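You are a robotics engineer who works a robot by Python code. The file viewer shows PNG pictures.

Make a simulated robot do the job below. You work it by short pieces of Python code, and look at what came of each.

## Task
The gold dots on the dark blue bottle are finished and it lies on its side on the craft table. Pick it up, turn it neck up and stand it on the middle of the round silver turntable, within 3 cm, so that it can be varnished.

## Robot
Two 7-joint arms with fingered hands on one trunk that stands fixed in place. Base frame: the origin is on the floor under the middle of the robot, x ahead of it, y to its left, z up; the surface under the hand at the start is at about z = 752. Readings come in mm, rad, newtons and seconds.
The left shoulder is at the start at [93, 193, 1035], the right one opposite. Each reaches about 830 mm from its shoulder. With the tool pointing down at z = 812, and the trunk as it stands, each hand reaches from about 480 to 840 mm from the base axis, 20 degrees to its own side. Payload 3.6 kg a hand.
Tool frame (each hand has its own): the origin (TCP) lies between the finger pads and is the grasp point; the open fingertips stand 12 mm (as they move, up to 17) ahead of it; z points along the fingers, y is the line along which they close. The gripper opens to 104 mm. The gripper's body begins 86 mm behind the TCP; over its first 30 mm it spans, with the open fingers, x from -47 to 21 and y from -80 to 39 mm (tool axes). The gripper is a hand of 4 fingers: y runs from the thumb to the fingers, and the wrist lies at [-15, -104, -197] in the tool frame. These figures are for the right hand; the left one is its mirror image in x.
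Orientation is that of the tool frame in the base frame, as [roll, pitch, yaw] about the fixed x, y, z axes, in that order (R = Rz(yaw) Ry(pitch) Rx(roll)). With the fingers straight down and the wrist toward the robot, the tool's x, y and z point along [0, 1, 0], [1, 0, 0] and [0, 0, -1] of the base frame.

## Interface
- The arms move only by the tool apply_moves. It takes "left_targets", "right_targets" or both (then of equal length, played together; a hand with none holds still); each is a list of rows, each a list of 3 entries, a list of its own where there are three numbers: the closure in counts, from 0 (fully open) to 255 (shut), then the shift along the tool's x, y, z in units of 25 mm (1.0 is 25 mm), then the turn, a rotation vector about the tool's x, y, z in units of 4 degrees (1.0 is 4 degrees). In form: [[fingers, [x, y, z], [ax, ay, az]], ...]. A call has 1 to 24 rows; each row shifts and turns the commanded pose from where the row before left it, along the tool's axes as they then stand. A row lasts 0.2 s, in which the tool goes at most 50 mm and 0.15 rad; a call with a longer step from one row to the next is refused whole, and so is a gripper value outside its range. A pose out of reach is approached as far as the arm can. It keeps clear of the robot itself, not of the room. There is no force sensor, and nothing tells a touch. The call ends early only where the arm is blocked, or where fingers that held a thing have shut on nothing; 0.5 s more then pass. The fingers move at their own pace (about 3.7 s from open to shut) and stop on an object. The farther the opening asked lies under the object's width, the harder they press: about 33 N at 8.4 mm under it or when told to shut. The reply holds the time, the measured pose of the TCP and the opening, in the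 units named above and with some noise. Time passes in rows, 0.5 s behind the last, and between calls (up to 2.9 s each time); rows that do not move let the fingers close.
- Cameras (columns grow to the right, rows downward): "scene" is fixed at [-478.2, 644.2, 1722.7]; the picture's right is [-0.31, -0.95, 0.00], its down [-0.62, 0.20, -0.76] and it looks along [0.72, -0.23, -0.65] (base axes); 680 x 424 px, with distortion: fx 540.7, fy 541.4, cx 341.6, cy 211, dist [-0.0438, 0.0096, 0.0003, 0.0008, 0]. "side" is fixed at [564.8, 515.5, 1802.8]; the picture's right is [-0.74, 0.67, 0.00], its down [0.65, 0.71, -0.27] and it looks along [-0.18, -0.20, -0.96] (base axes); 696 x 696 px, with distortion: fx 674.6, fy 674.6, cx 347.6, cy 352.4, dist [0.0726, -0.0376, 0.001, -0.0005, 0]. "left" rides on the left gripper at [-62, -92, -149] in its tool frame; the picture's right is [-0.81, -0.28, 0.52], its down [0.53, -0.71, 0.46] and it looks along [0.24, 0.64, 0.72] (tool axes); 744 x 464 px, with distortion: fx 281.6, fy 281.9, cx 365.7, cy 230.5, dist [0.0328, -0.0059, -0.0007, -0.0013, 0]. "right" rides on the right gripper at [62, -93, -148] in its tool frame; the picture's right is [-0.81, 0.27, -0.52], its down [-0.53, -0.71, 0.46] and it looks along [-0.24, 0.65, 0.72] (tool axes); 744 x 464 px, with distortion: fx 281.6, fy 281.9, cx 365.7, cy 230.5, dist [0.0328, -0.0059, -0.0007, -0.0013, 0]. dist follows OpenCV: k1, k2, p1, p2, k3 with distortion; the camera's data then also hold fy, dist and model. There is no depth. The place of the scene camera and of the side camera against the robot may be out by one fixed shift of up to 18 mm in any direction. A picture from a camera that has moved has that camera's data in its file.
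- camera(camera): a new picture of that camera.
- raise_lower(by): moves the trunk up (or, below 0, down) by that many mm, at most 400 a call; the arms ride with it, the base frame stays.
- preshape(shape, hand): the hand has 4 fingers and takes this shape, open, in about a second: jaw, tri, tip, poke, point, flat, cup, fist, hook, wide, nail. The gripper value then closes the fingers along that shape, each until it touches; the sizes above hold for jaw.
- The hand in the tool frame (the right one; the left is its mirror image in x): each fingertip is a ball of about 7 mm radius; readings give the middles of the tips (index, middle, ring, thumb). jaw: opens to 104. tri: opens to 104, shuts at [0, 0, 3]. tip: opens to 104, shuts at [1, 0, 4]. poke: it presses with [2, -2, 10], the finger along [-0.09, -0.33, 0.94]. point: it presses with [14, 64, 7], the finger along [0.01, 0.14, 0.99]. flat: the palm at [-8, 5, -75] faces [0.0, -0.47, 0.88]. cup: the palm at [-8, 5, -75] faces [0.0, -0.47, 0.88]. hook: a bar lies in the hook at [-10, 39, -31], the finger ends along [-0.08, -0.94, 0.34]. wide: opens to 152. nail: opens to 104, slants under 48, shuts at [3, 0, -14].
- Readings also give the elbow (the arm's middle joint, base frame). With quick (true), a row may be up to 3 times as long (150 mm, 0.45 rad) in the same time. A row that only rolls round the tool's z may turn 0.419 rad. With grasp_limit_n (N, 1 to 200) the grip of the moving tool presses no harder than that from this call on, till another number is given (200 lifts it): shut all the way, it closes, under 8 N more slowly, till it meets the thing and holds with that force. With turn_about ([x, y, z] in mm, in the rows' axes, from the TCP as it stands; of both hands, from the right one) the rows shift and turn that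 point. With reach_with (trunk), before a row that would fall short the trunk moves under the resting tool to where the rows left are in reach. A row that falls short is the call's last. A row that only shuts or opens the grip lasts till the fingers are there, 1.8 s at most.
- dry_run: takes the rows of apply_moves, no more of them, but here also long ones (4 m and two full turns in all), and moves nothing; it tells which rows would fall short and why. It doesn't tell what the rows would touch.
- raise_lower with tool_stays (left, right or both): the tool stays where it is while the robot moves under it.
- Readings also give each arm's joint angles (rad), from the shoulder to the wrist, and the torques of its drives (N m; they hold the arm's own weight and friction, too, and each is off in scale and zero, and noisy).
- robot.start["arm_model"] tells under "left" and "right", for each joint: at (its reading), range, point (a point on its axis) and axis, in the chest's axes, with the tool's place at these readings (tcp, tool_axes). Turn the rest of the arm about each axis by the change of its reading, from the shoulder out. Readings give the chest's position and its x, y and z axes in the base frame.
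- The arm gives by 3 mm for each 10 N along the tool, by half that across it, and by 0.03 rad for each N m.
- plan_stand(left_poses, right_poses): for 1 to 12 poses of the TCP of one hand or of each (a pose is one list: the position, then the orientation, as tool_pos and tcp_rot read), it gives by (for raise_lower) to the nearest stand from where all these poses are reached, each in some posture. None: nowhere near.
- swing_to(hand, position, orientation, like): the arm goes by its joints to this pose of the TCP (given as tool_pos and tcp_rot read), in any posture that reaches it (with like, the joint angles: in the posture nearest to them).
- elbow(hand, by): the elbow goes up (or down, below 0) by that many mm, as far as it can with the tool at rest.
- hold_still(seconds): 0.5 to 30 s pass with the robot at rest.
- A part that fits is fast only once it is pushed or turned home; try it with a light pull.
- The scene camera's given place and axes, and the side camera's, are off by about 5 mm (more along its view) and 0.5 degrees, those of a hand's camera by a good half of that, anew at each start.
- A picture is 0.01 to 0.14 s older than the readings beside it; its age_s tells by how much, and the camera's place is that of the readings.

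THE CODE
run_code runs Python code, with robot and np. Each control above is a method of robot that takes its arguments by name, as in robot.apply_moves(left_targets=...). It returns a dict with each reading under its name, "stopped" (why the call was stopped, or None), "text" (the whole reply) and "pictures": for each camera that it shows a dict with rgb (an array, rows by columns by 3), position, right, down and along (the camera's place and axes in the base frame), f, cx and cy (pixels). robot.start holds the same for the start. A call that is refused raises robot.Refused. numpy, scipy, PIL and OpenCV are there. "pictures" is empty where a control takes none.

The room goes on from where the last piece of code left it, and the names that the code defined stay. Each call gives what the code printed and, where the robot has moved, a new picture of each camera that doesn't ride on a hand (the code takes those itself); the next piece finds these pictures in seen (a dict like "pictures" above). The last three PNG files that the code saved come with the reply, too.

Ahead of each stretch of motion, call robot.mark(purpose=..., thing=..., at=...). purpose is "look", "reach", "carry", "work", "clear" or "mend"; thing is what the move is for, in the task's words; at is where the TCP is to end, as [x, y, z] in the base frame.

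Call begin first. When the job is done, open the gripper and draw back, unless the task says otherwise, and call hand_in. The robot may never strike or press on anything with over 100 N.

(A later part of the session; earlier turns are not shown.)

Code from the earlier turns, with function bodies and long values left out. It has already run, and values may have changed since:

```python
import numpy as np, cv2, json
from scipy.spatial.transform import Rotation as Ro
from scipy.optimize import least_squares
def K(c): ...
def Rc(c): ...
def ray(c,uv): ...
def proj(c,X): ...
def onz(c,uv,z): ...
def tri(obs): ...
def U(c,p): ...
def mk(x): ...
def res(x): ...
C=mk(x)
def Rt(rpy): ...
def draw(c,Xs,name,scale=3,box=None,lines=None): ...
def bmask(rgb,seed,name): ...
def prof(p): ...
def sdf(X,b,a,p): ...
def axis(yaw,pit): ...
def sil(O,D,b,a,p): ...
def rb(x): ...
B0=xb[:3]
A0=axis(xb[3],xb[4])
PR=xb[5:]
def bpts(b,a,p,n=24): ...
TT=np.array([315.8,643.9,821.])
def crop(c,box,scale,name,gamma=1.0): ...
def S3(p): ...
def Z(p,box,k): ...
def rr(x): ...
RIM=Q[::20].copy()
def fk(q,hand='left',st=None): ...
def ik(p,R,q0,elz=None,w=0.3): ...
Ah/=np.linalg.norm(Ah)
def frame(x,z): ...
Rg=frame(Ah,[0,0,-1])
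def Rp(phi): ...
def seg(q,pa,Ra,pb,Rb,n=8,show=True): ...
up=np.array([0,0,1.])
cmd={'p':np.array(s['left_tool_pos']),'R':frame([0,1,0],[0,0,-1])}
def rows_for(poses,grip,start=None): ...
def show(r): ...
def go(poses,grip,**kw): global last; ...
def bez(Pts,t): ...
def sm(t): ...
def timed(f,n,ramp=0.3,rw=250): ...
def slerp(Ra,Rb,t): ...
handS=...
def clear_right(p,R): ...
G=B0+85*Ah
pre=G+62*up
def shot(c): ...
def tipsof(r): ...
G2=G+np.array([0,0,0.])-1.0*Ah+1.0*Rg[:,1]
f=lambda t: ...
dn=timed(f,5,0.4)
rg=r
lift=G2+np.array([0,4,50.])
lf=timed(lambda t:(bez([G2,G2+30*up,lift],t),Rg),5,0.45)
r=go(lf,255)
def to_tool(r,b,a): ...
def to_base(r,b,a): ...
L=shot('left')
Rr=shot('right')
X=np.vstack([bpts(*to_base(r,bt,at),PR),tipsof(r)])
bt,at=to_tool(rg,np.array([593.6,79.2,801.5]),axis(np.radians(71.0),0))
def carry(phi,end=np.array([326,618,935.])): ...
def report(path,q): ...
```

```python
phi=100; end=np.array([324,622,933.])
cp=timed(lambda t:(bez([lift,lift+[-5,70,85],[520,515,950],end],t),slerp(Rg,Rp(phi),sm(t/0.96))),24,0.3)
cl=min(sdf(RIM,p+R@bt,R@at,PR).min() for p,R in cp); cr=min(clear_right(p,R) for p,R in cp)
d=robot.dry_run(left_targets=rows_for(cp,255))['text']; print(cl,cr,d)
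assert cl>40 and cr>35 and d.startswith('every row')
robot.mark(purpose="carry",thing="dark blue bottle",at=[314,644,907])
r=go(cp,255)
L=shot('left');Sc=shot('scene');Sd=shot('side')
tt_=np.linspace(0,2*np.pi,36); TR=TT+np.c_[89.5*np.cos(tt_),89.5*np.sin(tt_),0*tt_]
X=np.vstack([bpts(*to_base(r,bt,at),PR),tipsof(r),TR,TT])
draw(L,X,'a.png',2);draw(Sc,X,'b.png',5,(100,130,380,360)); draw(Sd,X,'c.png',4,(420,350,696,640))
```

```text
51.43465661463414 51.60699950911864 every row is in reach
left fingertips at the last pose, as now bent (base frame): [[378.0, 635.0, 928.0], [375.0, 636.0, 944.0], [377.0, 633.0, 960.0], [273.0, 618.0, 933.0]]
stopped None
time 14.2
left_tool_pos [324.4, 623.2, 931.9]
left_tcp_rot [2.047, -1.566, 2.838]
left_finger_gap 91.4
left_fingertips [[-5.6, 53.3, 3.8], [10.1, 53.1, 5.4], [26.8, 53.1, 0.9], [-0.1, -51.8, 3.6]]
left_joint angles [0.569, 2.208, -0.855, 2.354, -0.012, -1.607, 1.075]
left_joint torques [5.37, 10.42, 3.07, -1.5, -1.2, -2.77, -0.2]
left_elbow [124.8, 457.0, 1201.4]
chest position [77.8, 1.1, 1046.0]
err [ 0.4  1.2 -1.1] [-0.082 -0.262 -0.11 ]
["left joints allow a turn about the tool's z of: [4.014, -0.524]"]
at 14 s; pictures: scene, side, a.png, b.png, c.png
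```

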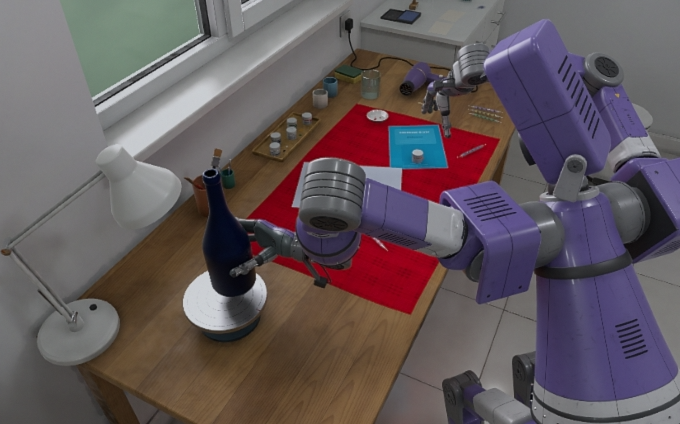

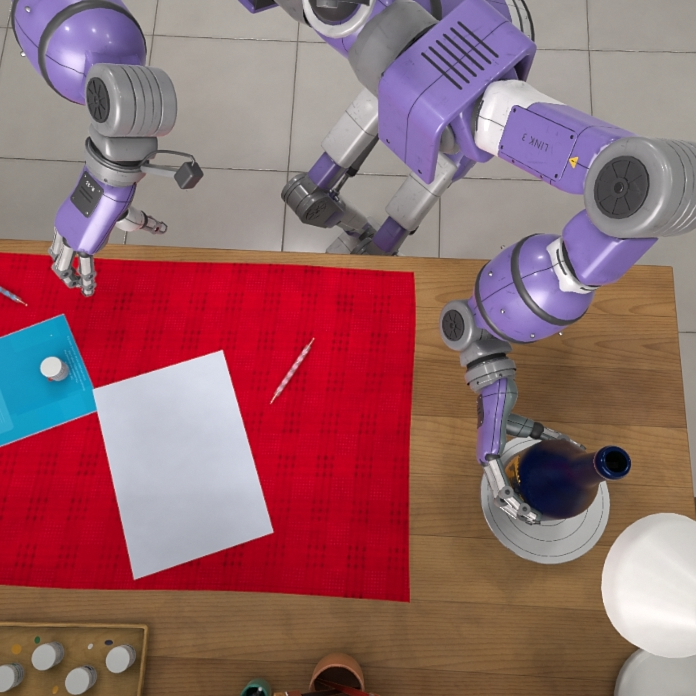

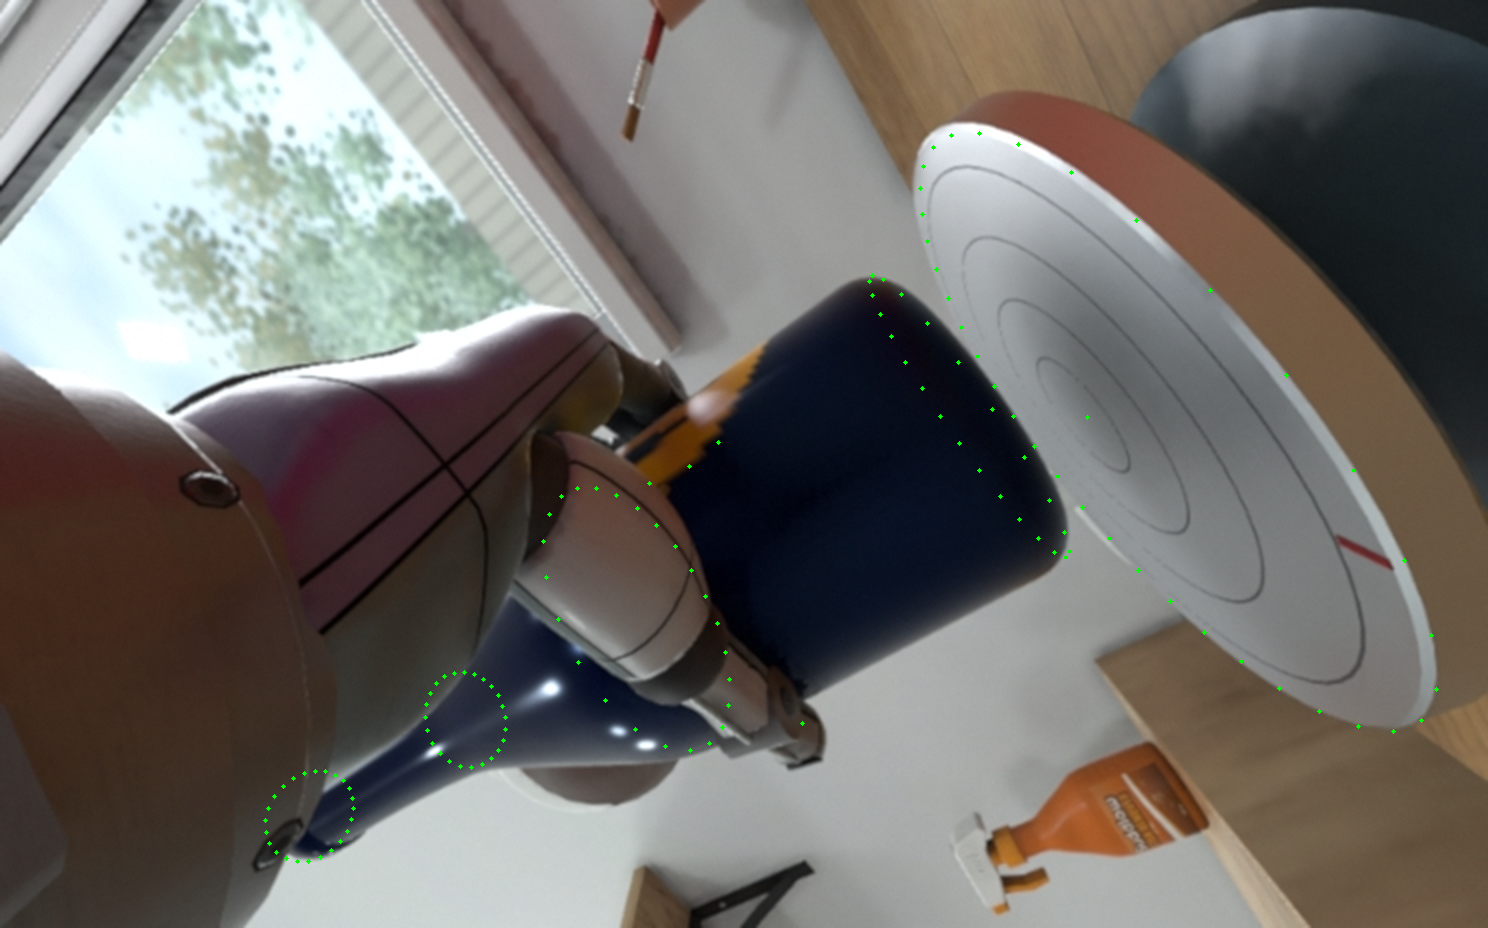

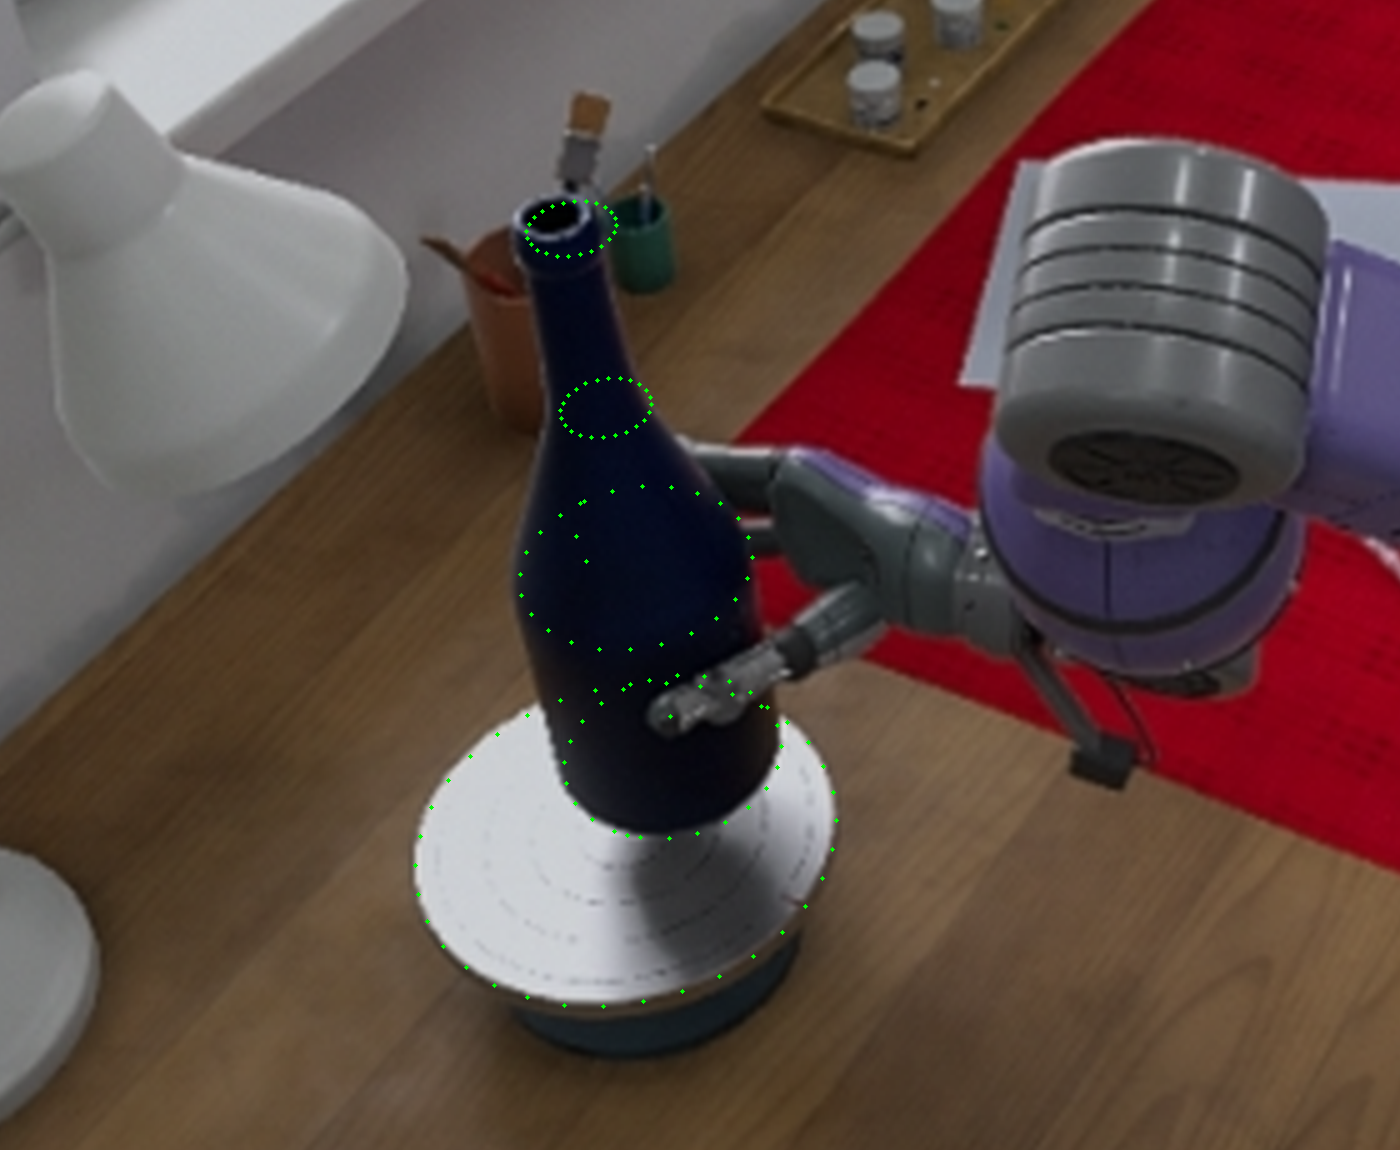

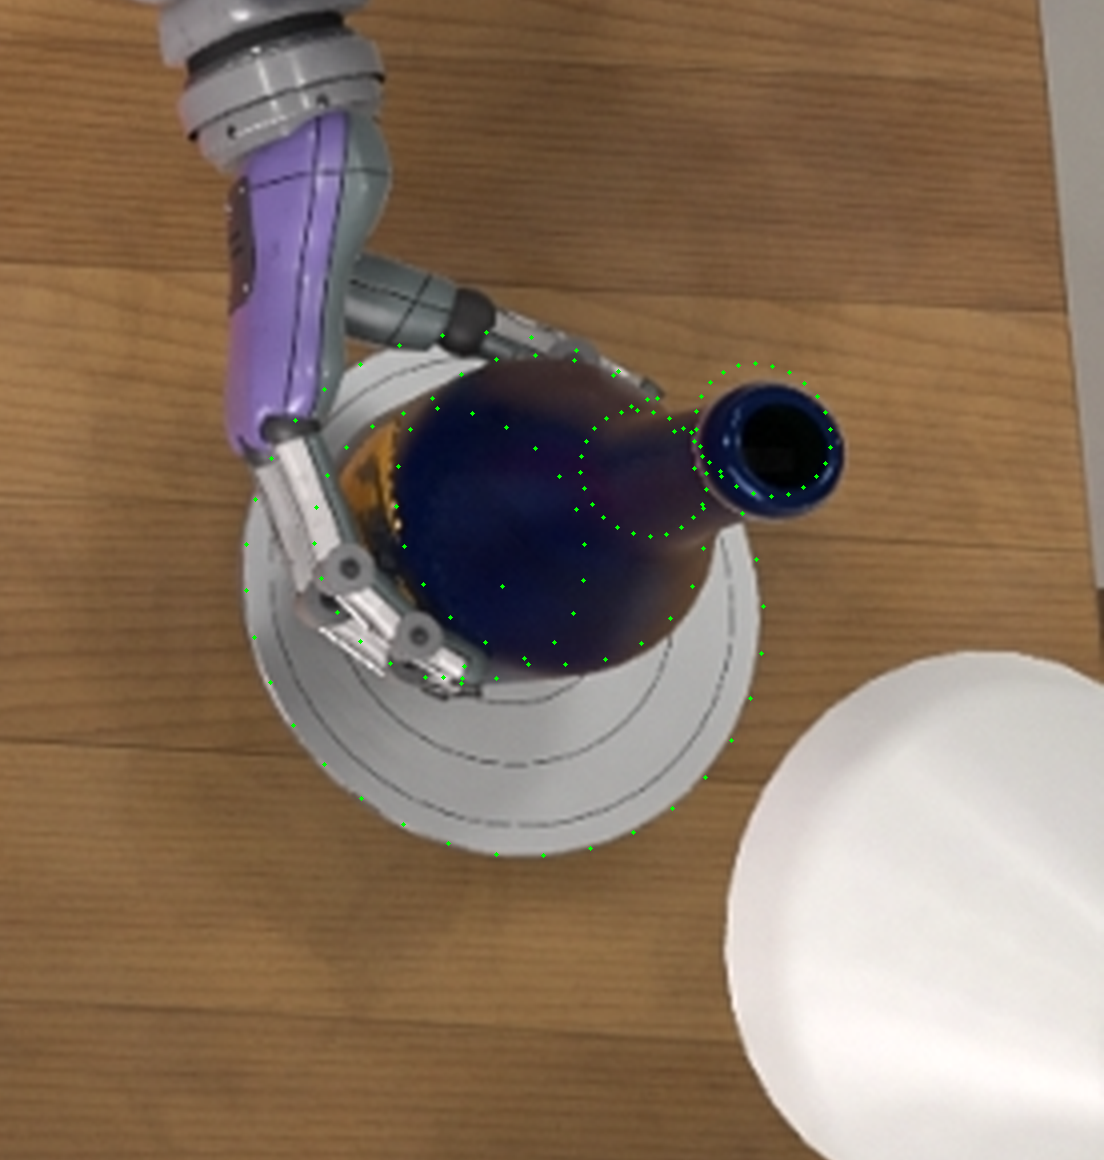

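```python
top,e=tri([(Sc,Z((554,216),(100,130),5)),(Sd,Z((775,448),(420,350),4))]);print('top',top,e)
ob=[(L,Z(p,(0,0),2)) for p in [(700,390),(760,346),(820,302),(850,282),(890,281),(925,310),(965,360),(1010,420),(1045,472),(1066,520),(1040,575),(950,619),(850,671),(620,763),(520,768),(420,800),(380,822)]]
ob+=[(Sc,Z(p,(100,130),5)) for p in [(532,310),(543,390),(612,295),(635,380),(528,510),(700,465),(515,590),(535,690),(556,770),(762,620),(780,720),(600,822),(665,835),(740,808)]]
ob+=[(Sd,Z(p,(420,350),4)) for p in [(843,452),(772,381),(775,520),(540,358),(570,677),(670,640),(712,560),(380,428),(450,378)]]
O=np.array([ray(c,uv)[0] for c,uv in ob]);D=np.array([ray(c,uv)[1] for c,uv in ob])
b_,a_=to_base(r,bt,at)
def un(x): a=np.array([x[3],x[4],1]);return a/np.linalg.norm(a)
def rb2(x):
    p=PR.copy();p[5]=x[5];p[0]=x[6]
    return np.r_[sil(O,D,x[:3],un(x),p),x[:3]+un(x)*x[5]-top]
so=least_squares(rb2,np.r_[b_,0,0,292,46],loss='soft_l1',x_scale=[1,1,1,.01,.01,1,1]);print(so.x,np.degrees(so.x[3:5]),so.fun.round(1),b_,a_)
bn,an=so.x[:3],un(so.x)
# turntable top from the hand camera: rings
rings={0:[(1045,357),(1122,471),(1090,385),(1128,445)],1:[(1012,299),(1175,533),(1189,510),(999,315)],2:[(982,237),(1243,602),(1263,570),(962,262)],3:[(965,166),(1325,683),(1364,640),(930,200),(1338,538)]}
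rs=[np.linalg.norm(onz(C['side'],U('side',a),821)-onz(C['side'],U('side',b),821))/2 for a,b in [((1061,993),(1120,994)),((1032,992),(1148,996)),((1003,991),(1177,998)),((975,990),(1207,999))]];print(rs)
def rt(x):
    o=[]
    for k,ps in rings.items():
        t=np.linspace(0,2*np.pi,3000);uv=proj(L,x+np.c_[rs[k]*np.cos(t),rs[k]*np.sin(t),0*t])
        for p in ps: o.append(cv2.pointPolygonTest(uv.astype(np.float32),Z(p,(0,0),2),True))
    return o
st=least_squares(rt,TT,diff_step=1e-4);print(st.x,st.fun.round(1))
```

```text
top [ 325.176  621.77  1140.449] [0.4, 0.4]
[327.879 618.001 849.507  -0.018   0.015 290.319  47.385] [-1.02   0.842] [ 0.2  0.2  0.2 -0.3 -0.1  0.5  0.1  0.4  0.8  0.4  0.8  0.1 -0.   1.3  1.4  0.8  1.2  0.3  1.1 -0.1 -0.2 -1.5  0.7 -1.7  0.8  0.9 -0.1  0.  -1.1 -1.1 -0.9
 -0.6 -0.3  0.9 -0.7 -0.3  0.2 -0.1 -2.9  1.2 -2.5  0.5 -0.7] [326.666 617.893 847.095] [-0.015 -0.002  1.   ]
[np.float64(20.47258613899688), np.float64(40.19857934335373), np.float64(60.26802440347715), np.float64(80.35046260788589)]
[317.359 642.765 821.957] [ 0.5  0.7 -1.6 -0.8  0.1 -0.1  0.2 -0.2  0.1 -0.5  0.7 -0.9  0.5 -0.5  0.4 -0.2 -0.5]
at 14 s; pictures: none, as the robot has not moved
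```

```python
rh=r
w=np.cross(an,up);Rc_=Ro.from_rotvec(w).as_matrix()
bt,at=to_tool(r,bn,an)
tgt=np.array([315.8,641.5,bn[2]-28.3])
pa,Ra=cmd['p'].copy(),cmd['R'].copy()
pb=tgt+Rc_@(pa-bn);Rb=Rc_@Ra;print(pb)
g=lambda t:(bez([pa,pb+18*up,pb+12*up,pb],t),slerp(Ra,Rb,sm(t/0.6)))
pl=[g(t) for t in [0.07,0.22,0.42,0.62,0.79,0.9,0.965,1.0]]
robot.mark(purpose="carry",thing="dark blue bottle",at=pb.round().tolist())
r=go(pl,255)
L=shot('left');Sc=shot('scene');Sd=shot('side')
X=np.vstack([bpts(*to_base(r,bt,at),PR),TT])
draw(L,[],'a.png',2);draw(Sc,X,'b.png',4,(100,130,380,360)); draw(Sd,X,'c.png',4,(420,350,696,640))
```

```text
[313.408 644.272 904.806]
stopped None
time 16.1
left_tool_pos [313.0, 645.5, 907.4]
left_tcp_rot [-0.514, -1.546, -0.886]
left_finger_gap 91.4
left_fingertips [[-5.0, 53.8, 2.8], [12.2, 53.7, 5.2], [28.0, 52.8, 1.0], [0.6, -52.1, 2.9]]
left_joint angles [0.51, 2.147, -0.913, 2.271, -0.094, -1.602, 1.119]
left_joint torques [3.89, 8.17, 1.97, 0.46, -0.38, -0.66, 0.0]
left_elbow [127.6, 464.9, 1181.9]
chest position [77.4, 0.6, 1046.2]
err [-0.408  1.228  2.594] [ 0.256 -0.118 -0.217]
["left joints allow a turn about the tool's z of: [4.538, -0.698]"]
at 16 s; pictures: scene, side, a.png, b.png, c.png
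```

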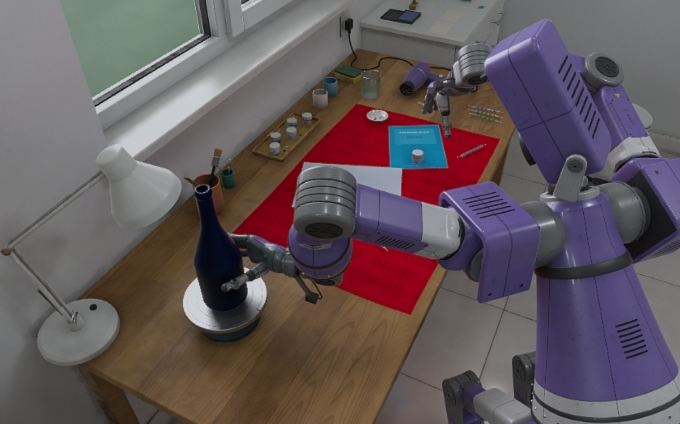

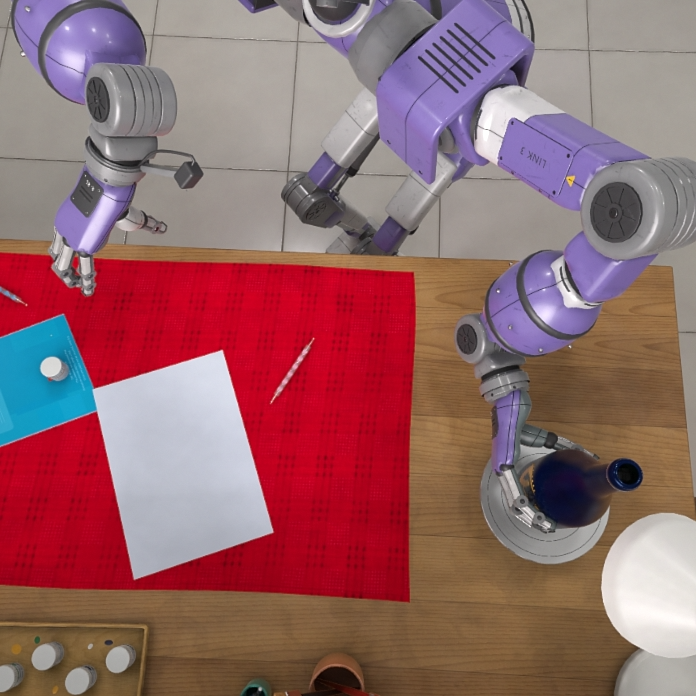

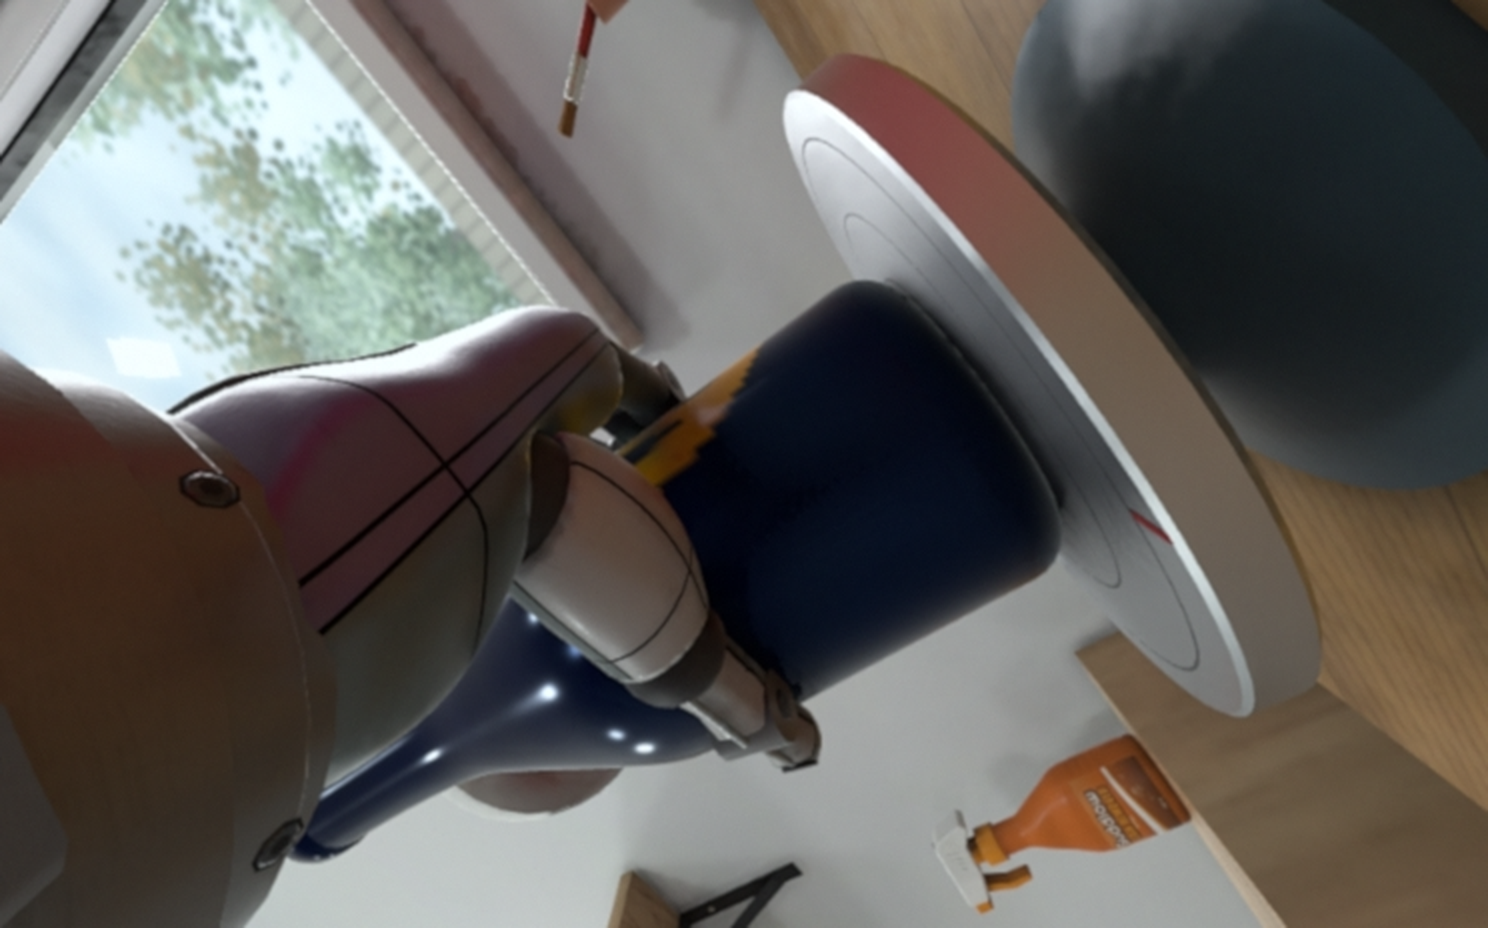

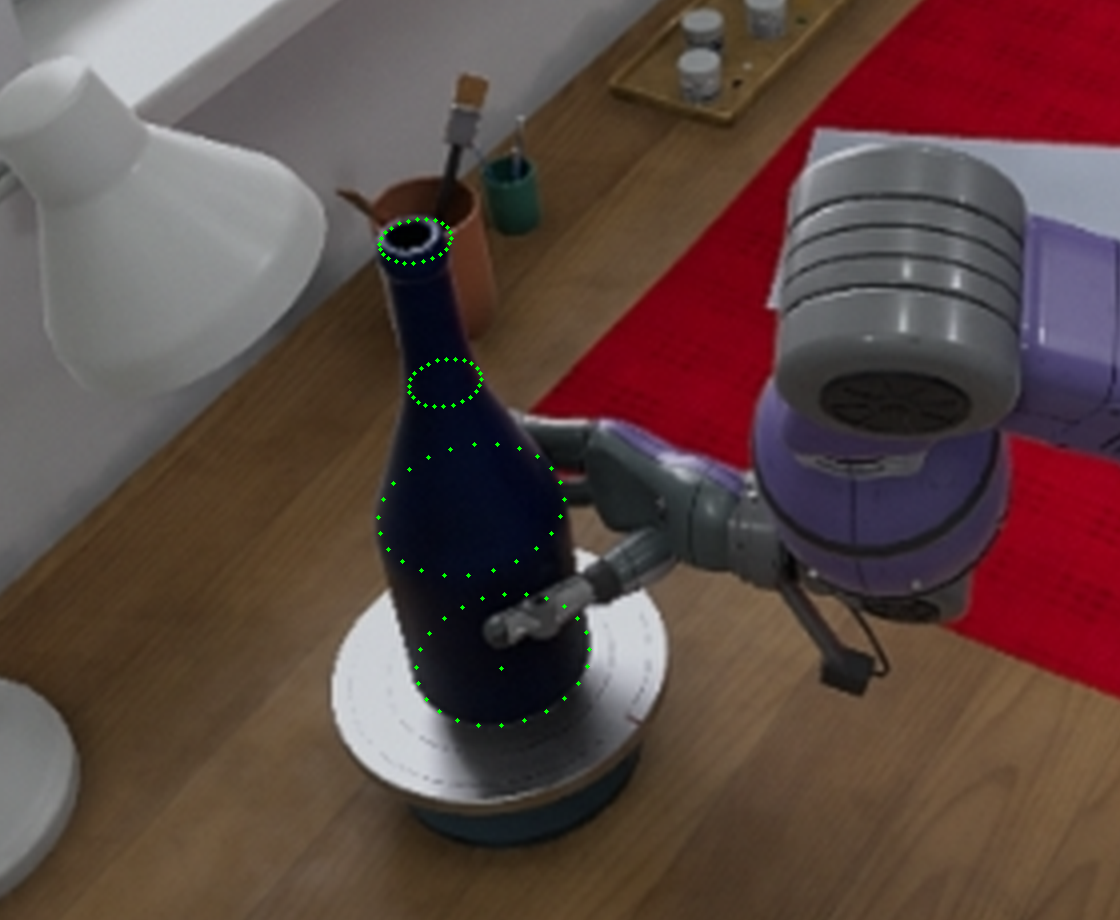

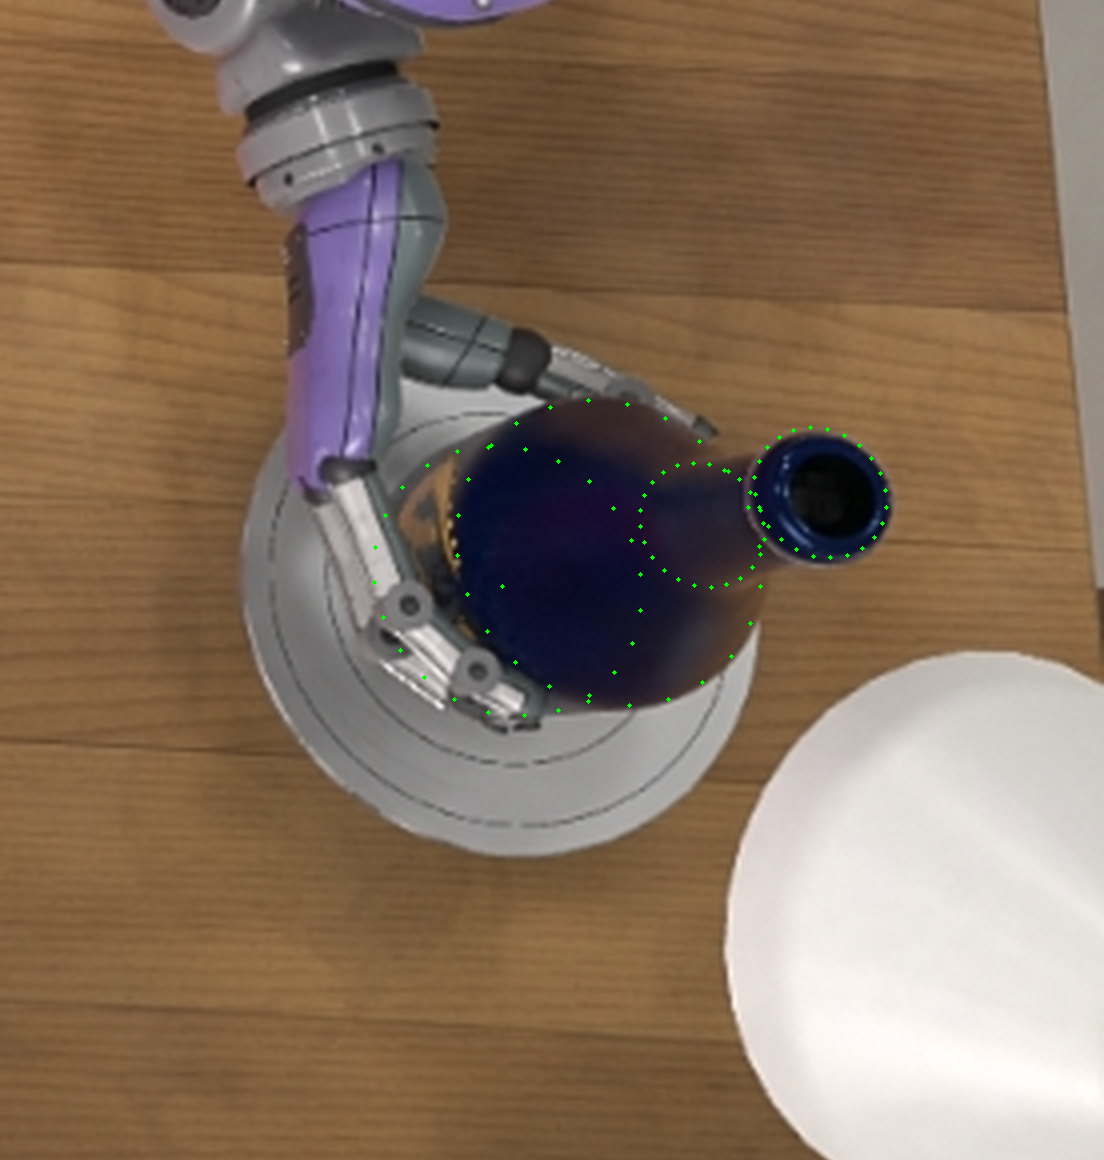

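```python
pa,Ra=cmd['p'].copy(),cmd['R'].copy()
zt,yt=Ra[:,2],Ra[:,1]
pe=pa-140*zt+70*yt+15*up
rp=timed(lambda t:(bez([pa,pa-75*zt,pe],t),Ra),9,0.4)
Bs=np.array([316,643,821.])
cl=[round(min(sdf((p+R@np.array(c))[None],Bs,up,PR)[0]-r1 for c,r1 in handS[:4])) for p,R in rp]
path=[(pa,Ra)]+rp
d=robot.dry_run(left_targets=rows_for(path,0))['text'];print(cl,d,pe)
assert min(cl)>20 and d.startswith('every row')
robot.mark(purpose="clear",thing="dark blue bottle",at=pe.round().tolist())
r=go(path,0)
L=shot('left');Sc=shot('scene');Sd=shot('side')
X=np.vstack([bpts(TT,up,PR),TT+292*up])
draw(L,[],'a.png',2);draw(Sc,X,'b.png',4,(100,130,380,360)); draw(Sd,X,'c.png',4,(420,350,696,640))
```

```text
[26, 30, 36, 46, 59, 74, 86, 93, 96] every row is in reach
left fingertips at the last pose, as now bent (base frame): [[459.0, 532.0, 910.0], [458.0, 533.0, 927.0], [459.0, 529.0, 943.0], [355.0, 513.0, 918.0]] [406.625 518.58  916.3  ]
stopped None
time 19.8
left_tool_pos [408.1, 519.1, 916.0]
left_tcp_rot [-0.778, -1.545, -0.617]
left_finger_gap 151.7
left_fingertips [[-5.5, 82.9, -14.7], [11.5, 83.4, -13.5], [27.5, 84.3, -17.5], [0.7, -83.4, -14.2]]
left_joint angles [-0.14, 1.845, 0.232, 2.328, 0.009, -1.993, 0.564]
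left_joint torques [6.65, 4.78, 3.6, 1.78, -0.93, -0.64, 0.04]
left_elbow [178.2, 490.9, 1080.3]
chest position [76.2, 0.2, 1048.1]
err [ 1.475  0.52  -0.3  ] [0.015 0.184 0.074]
["left joints allow a turn about the tool's z of: [2.793, 0.0]"]
at 20 s; pictures: scene, side, a.png, b.png, c.png
```

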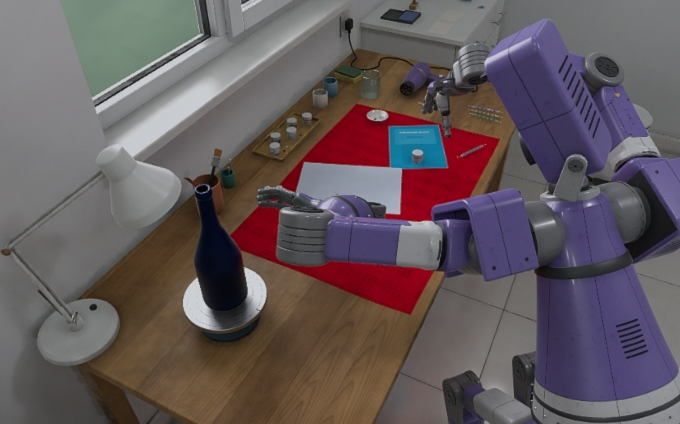

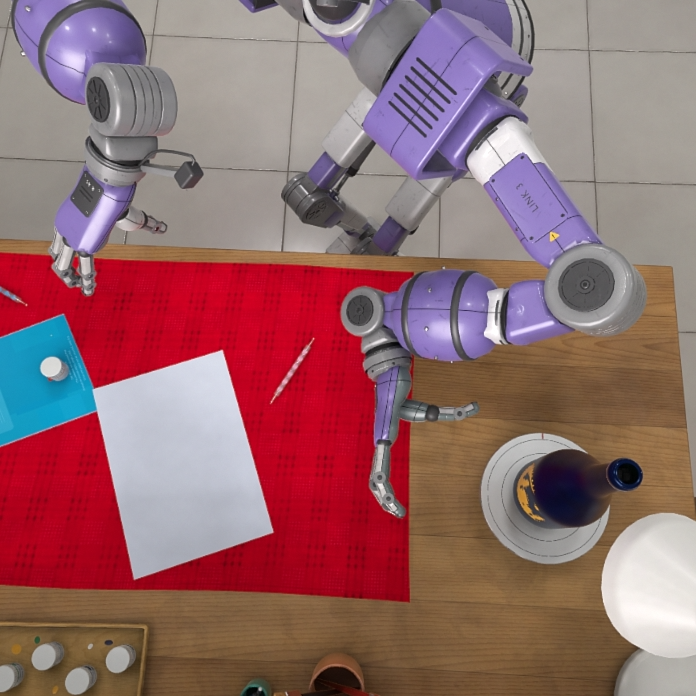

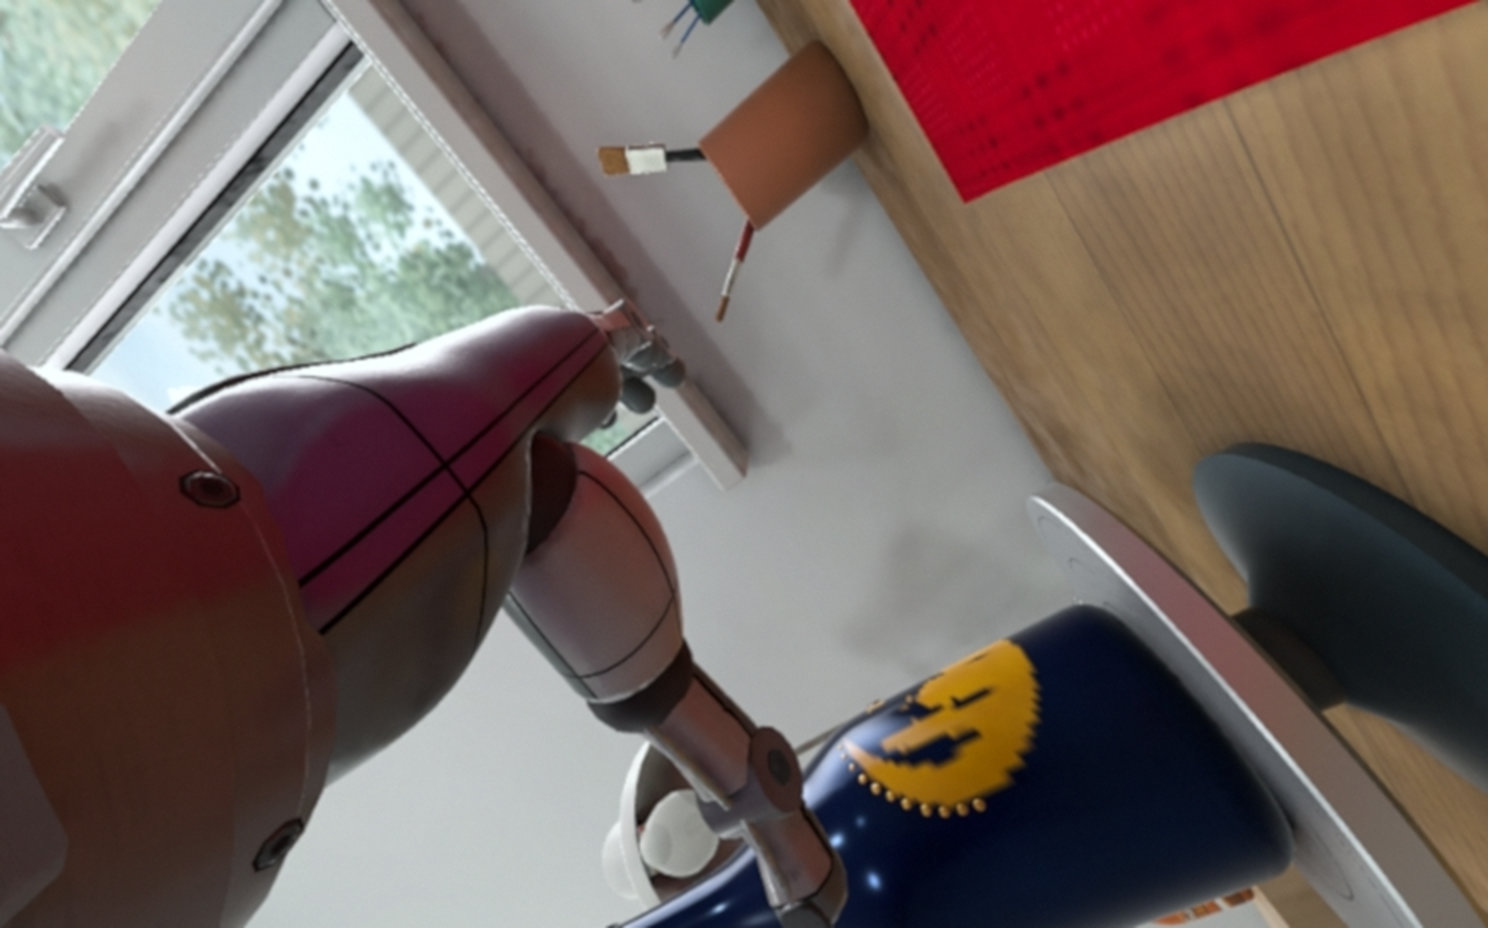

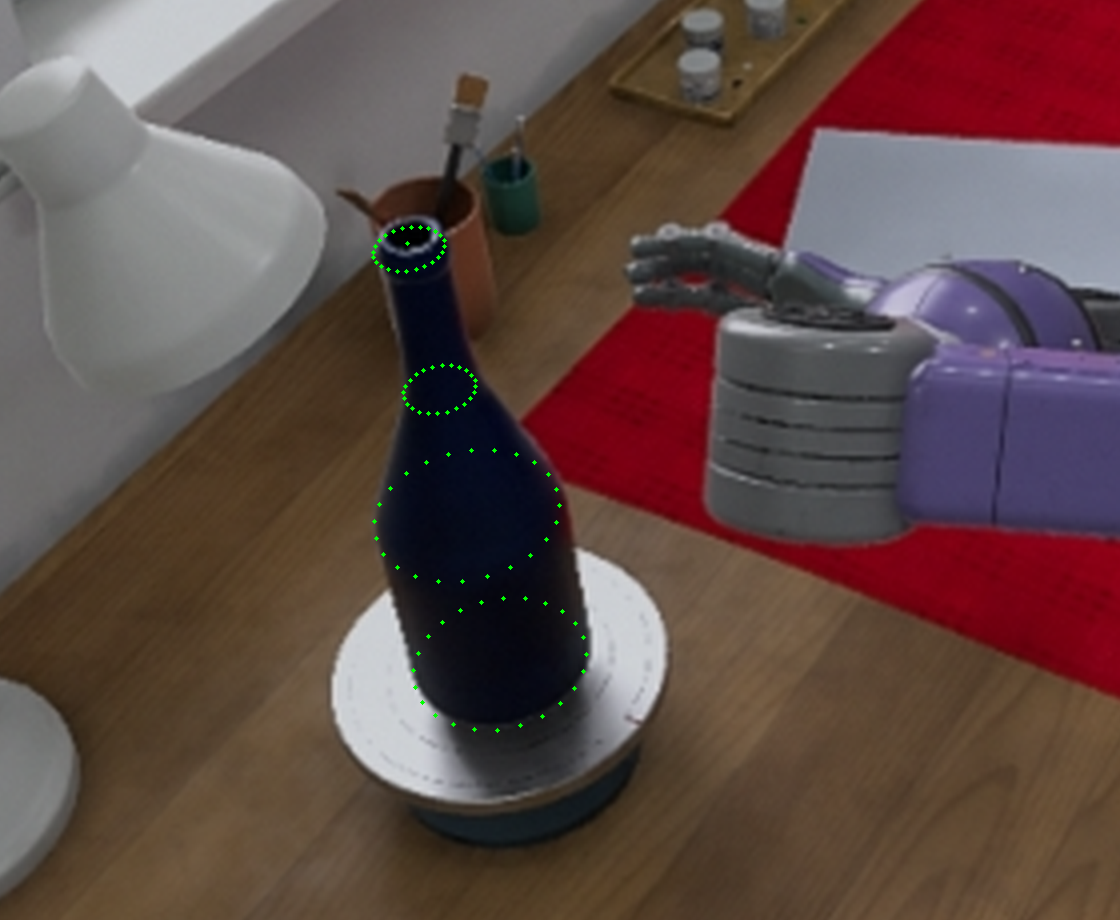

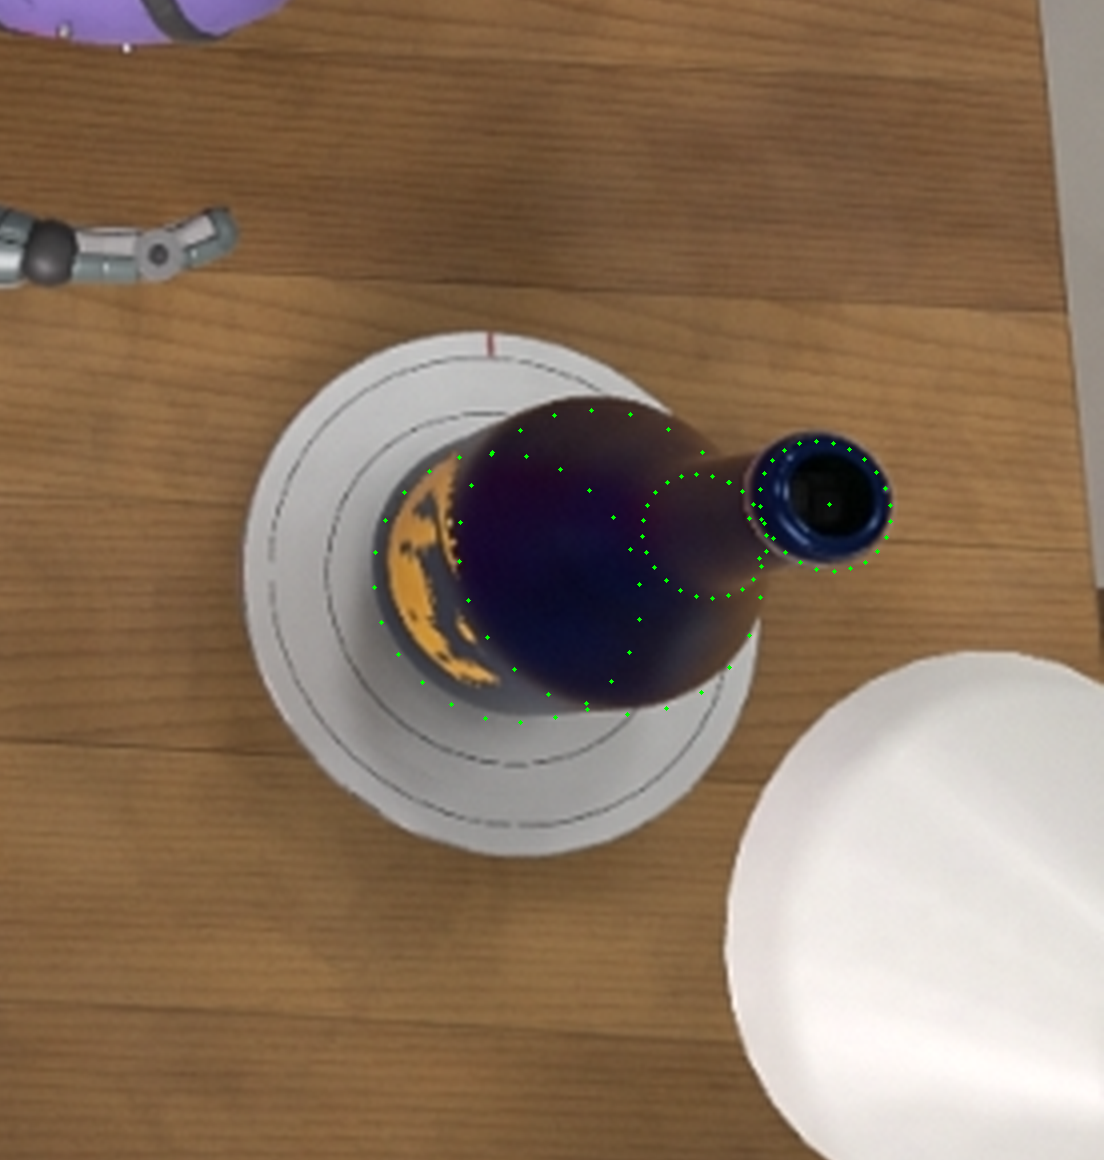

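Request:
hand_in()

```text
Handed in.
```

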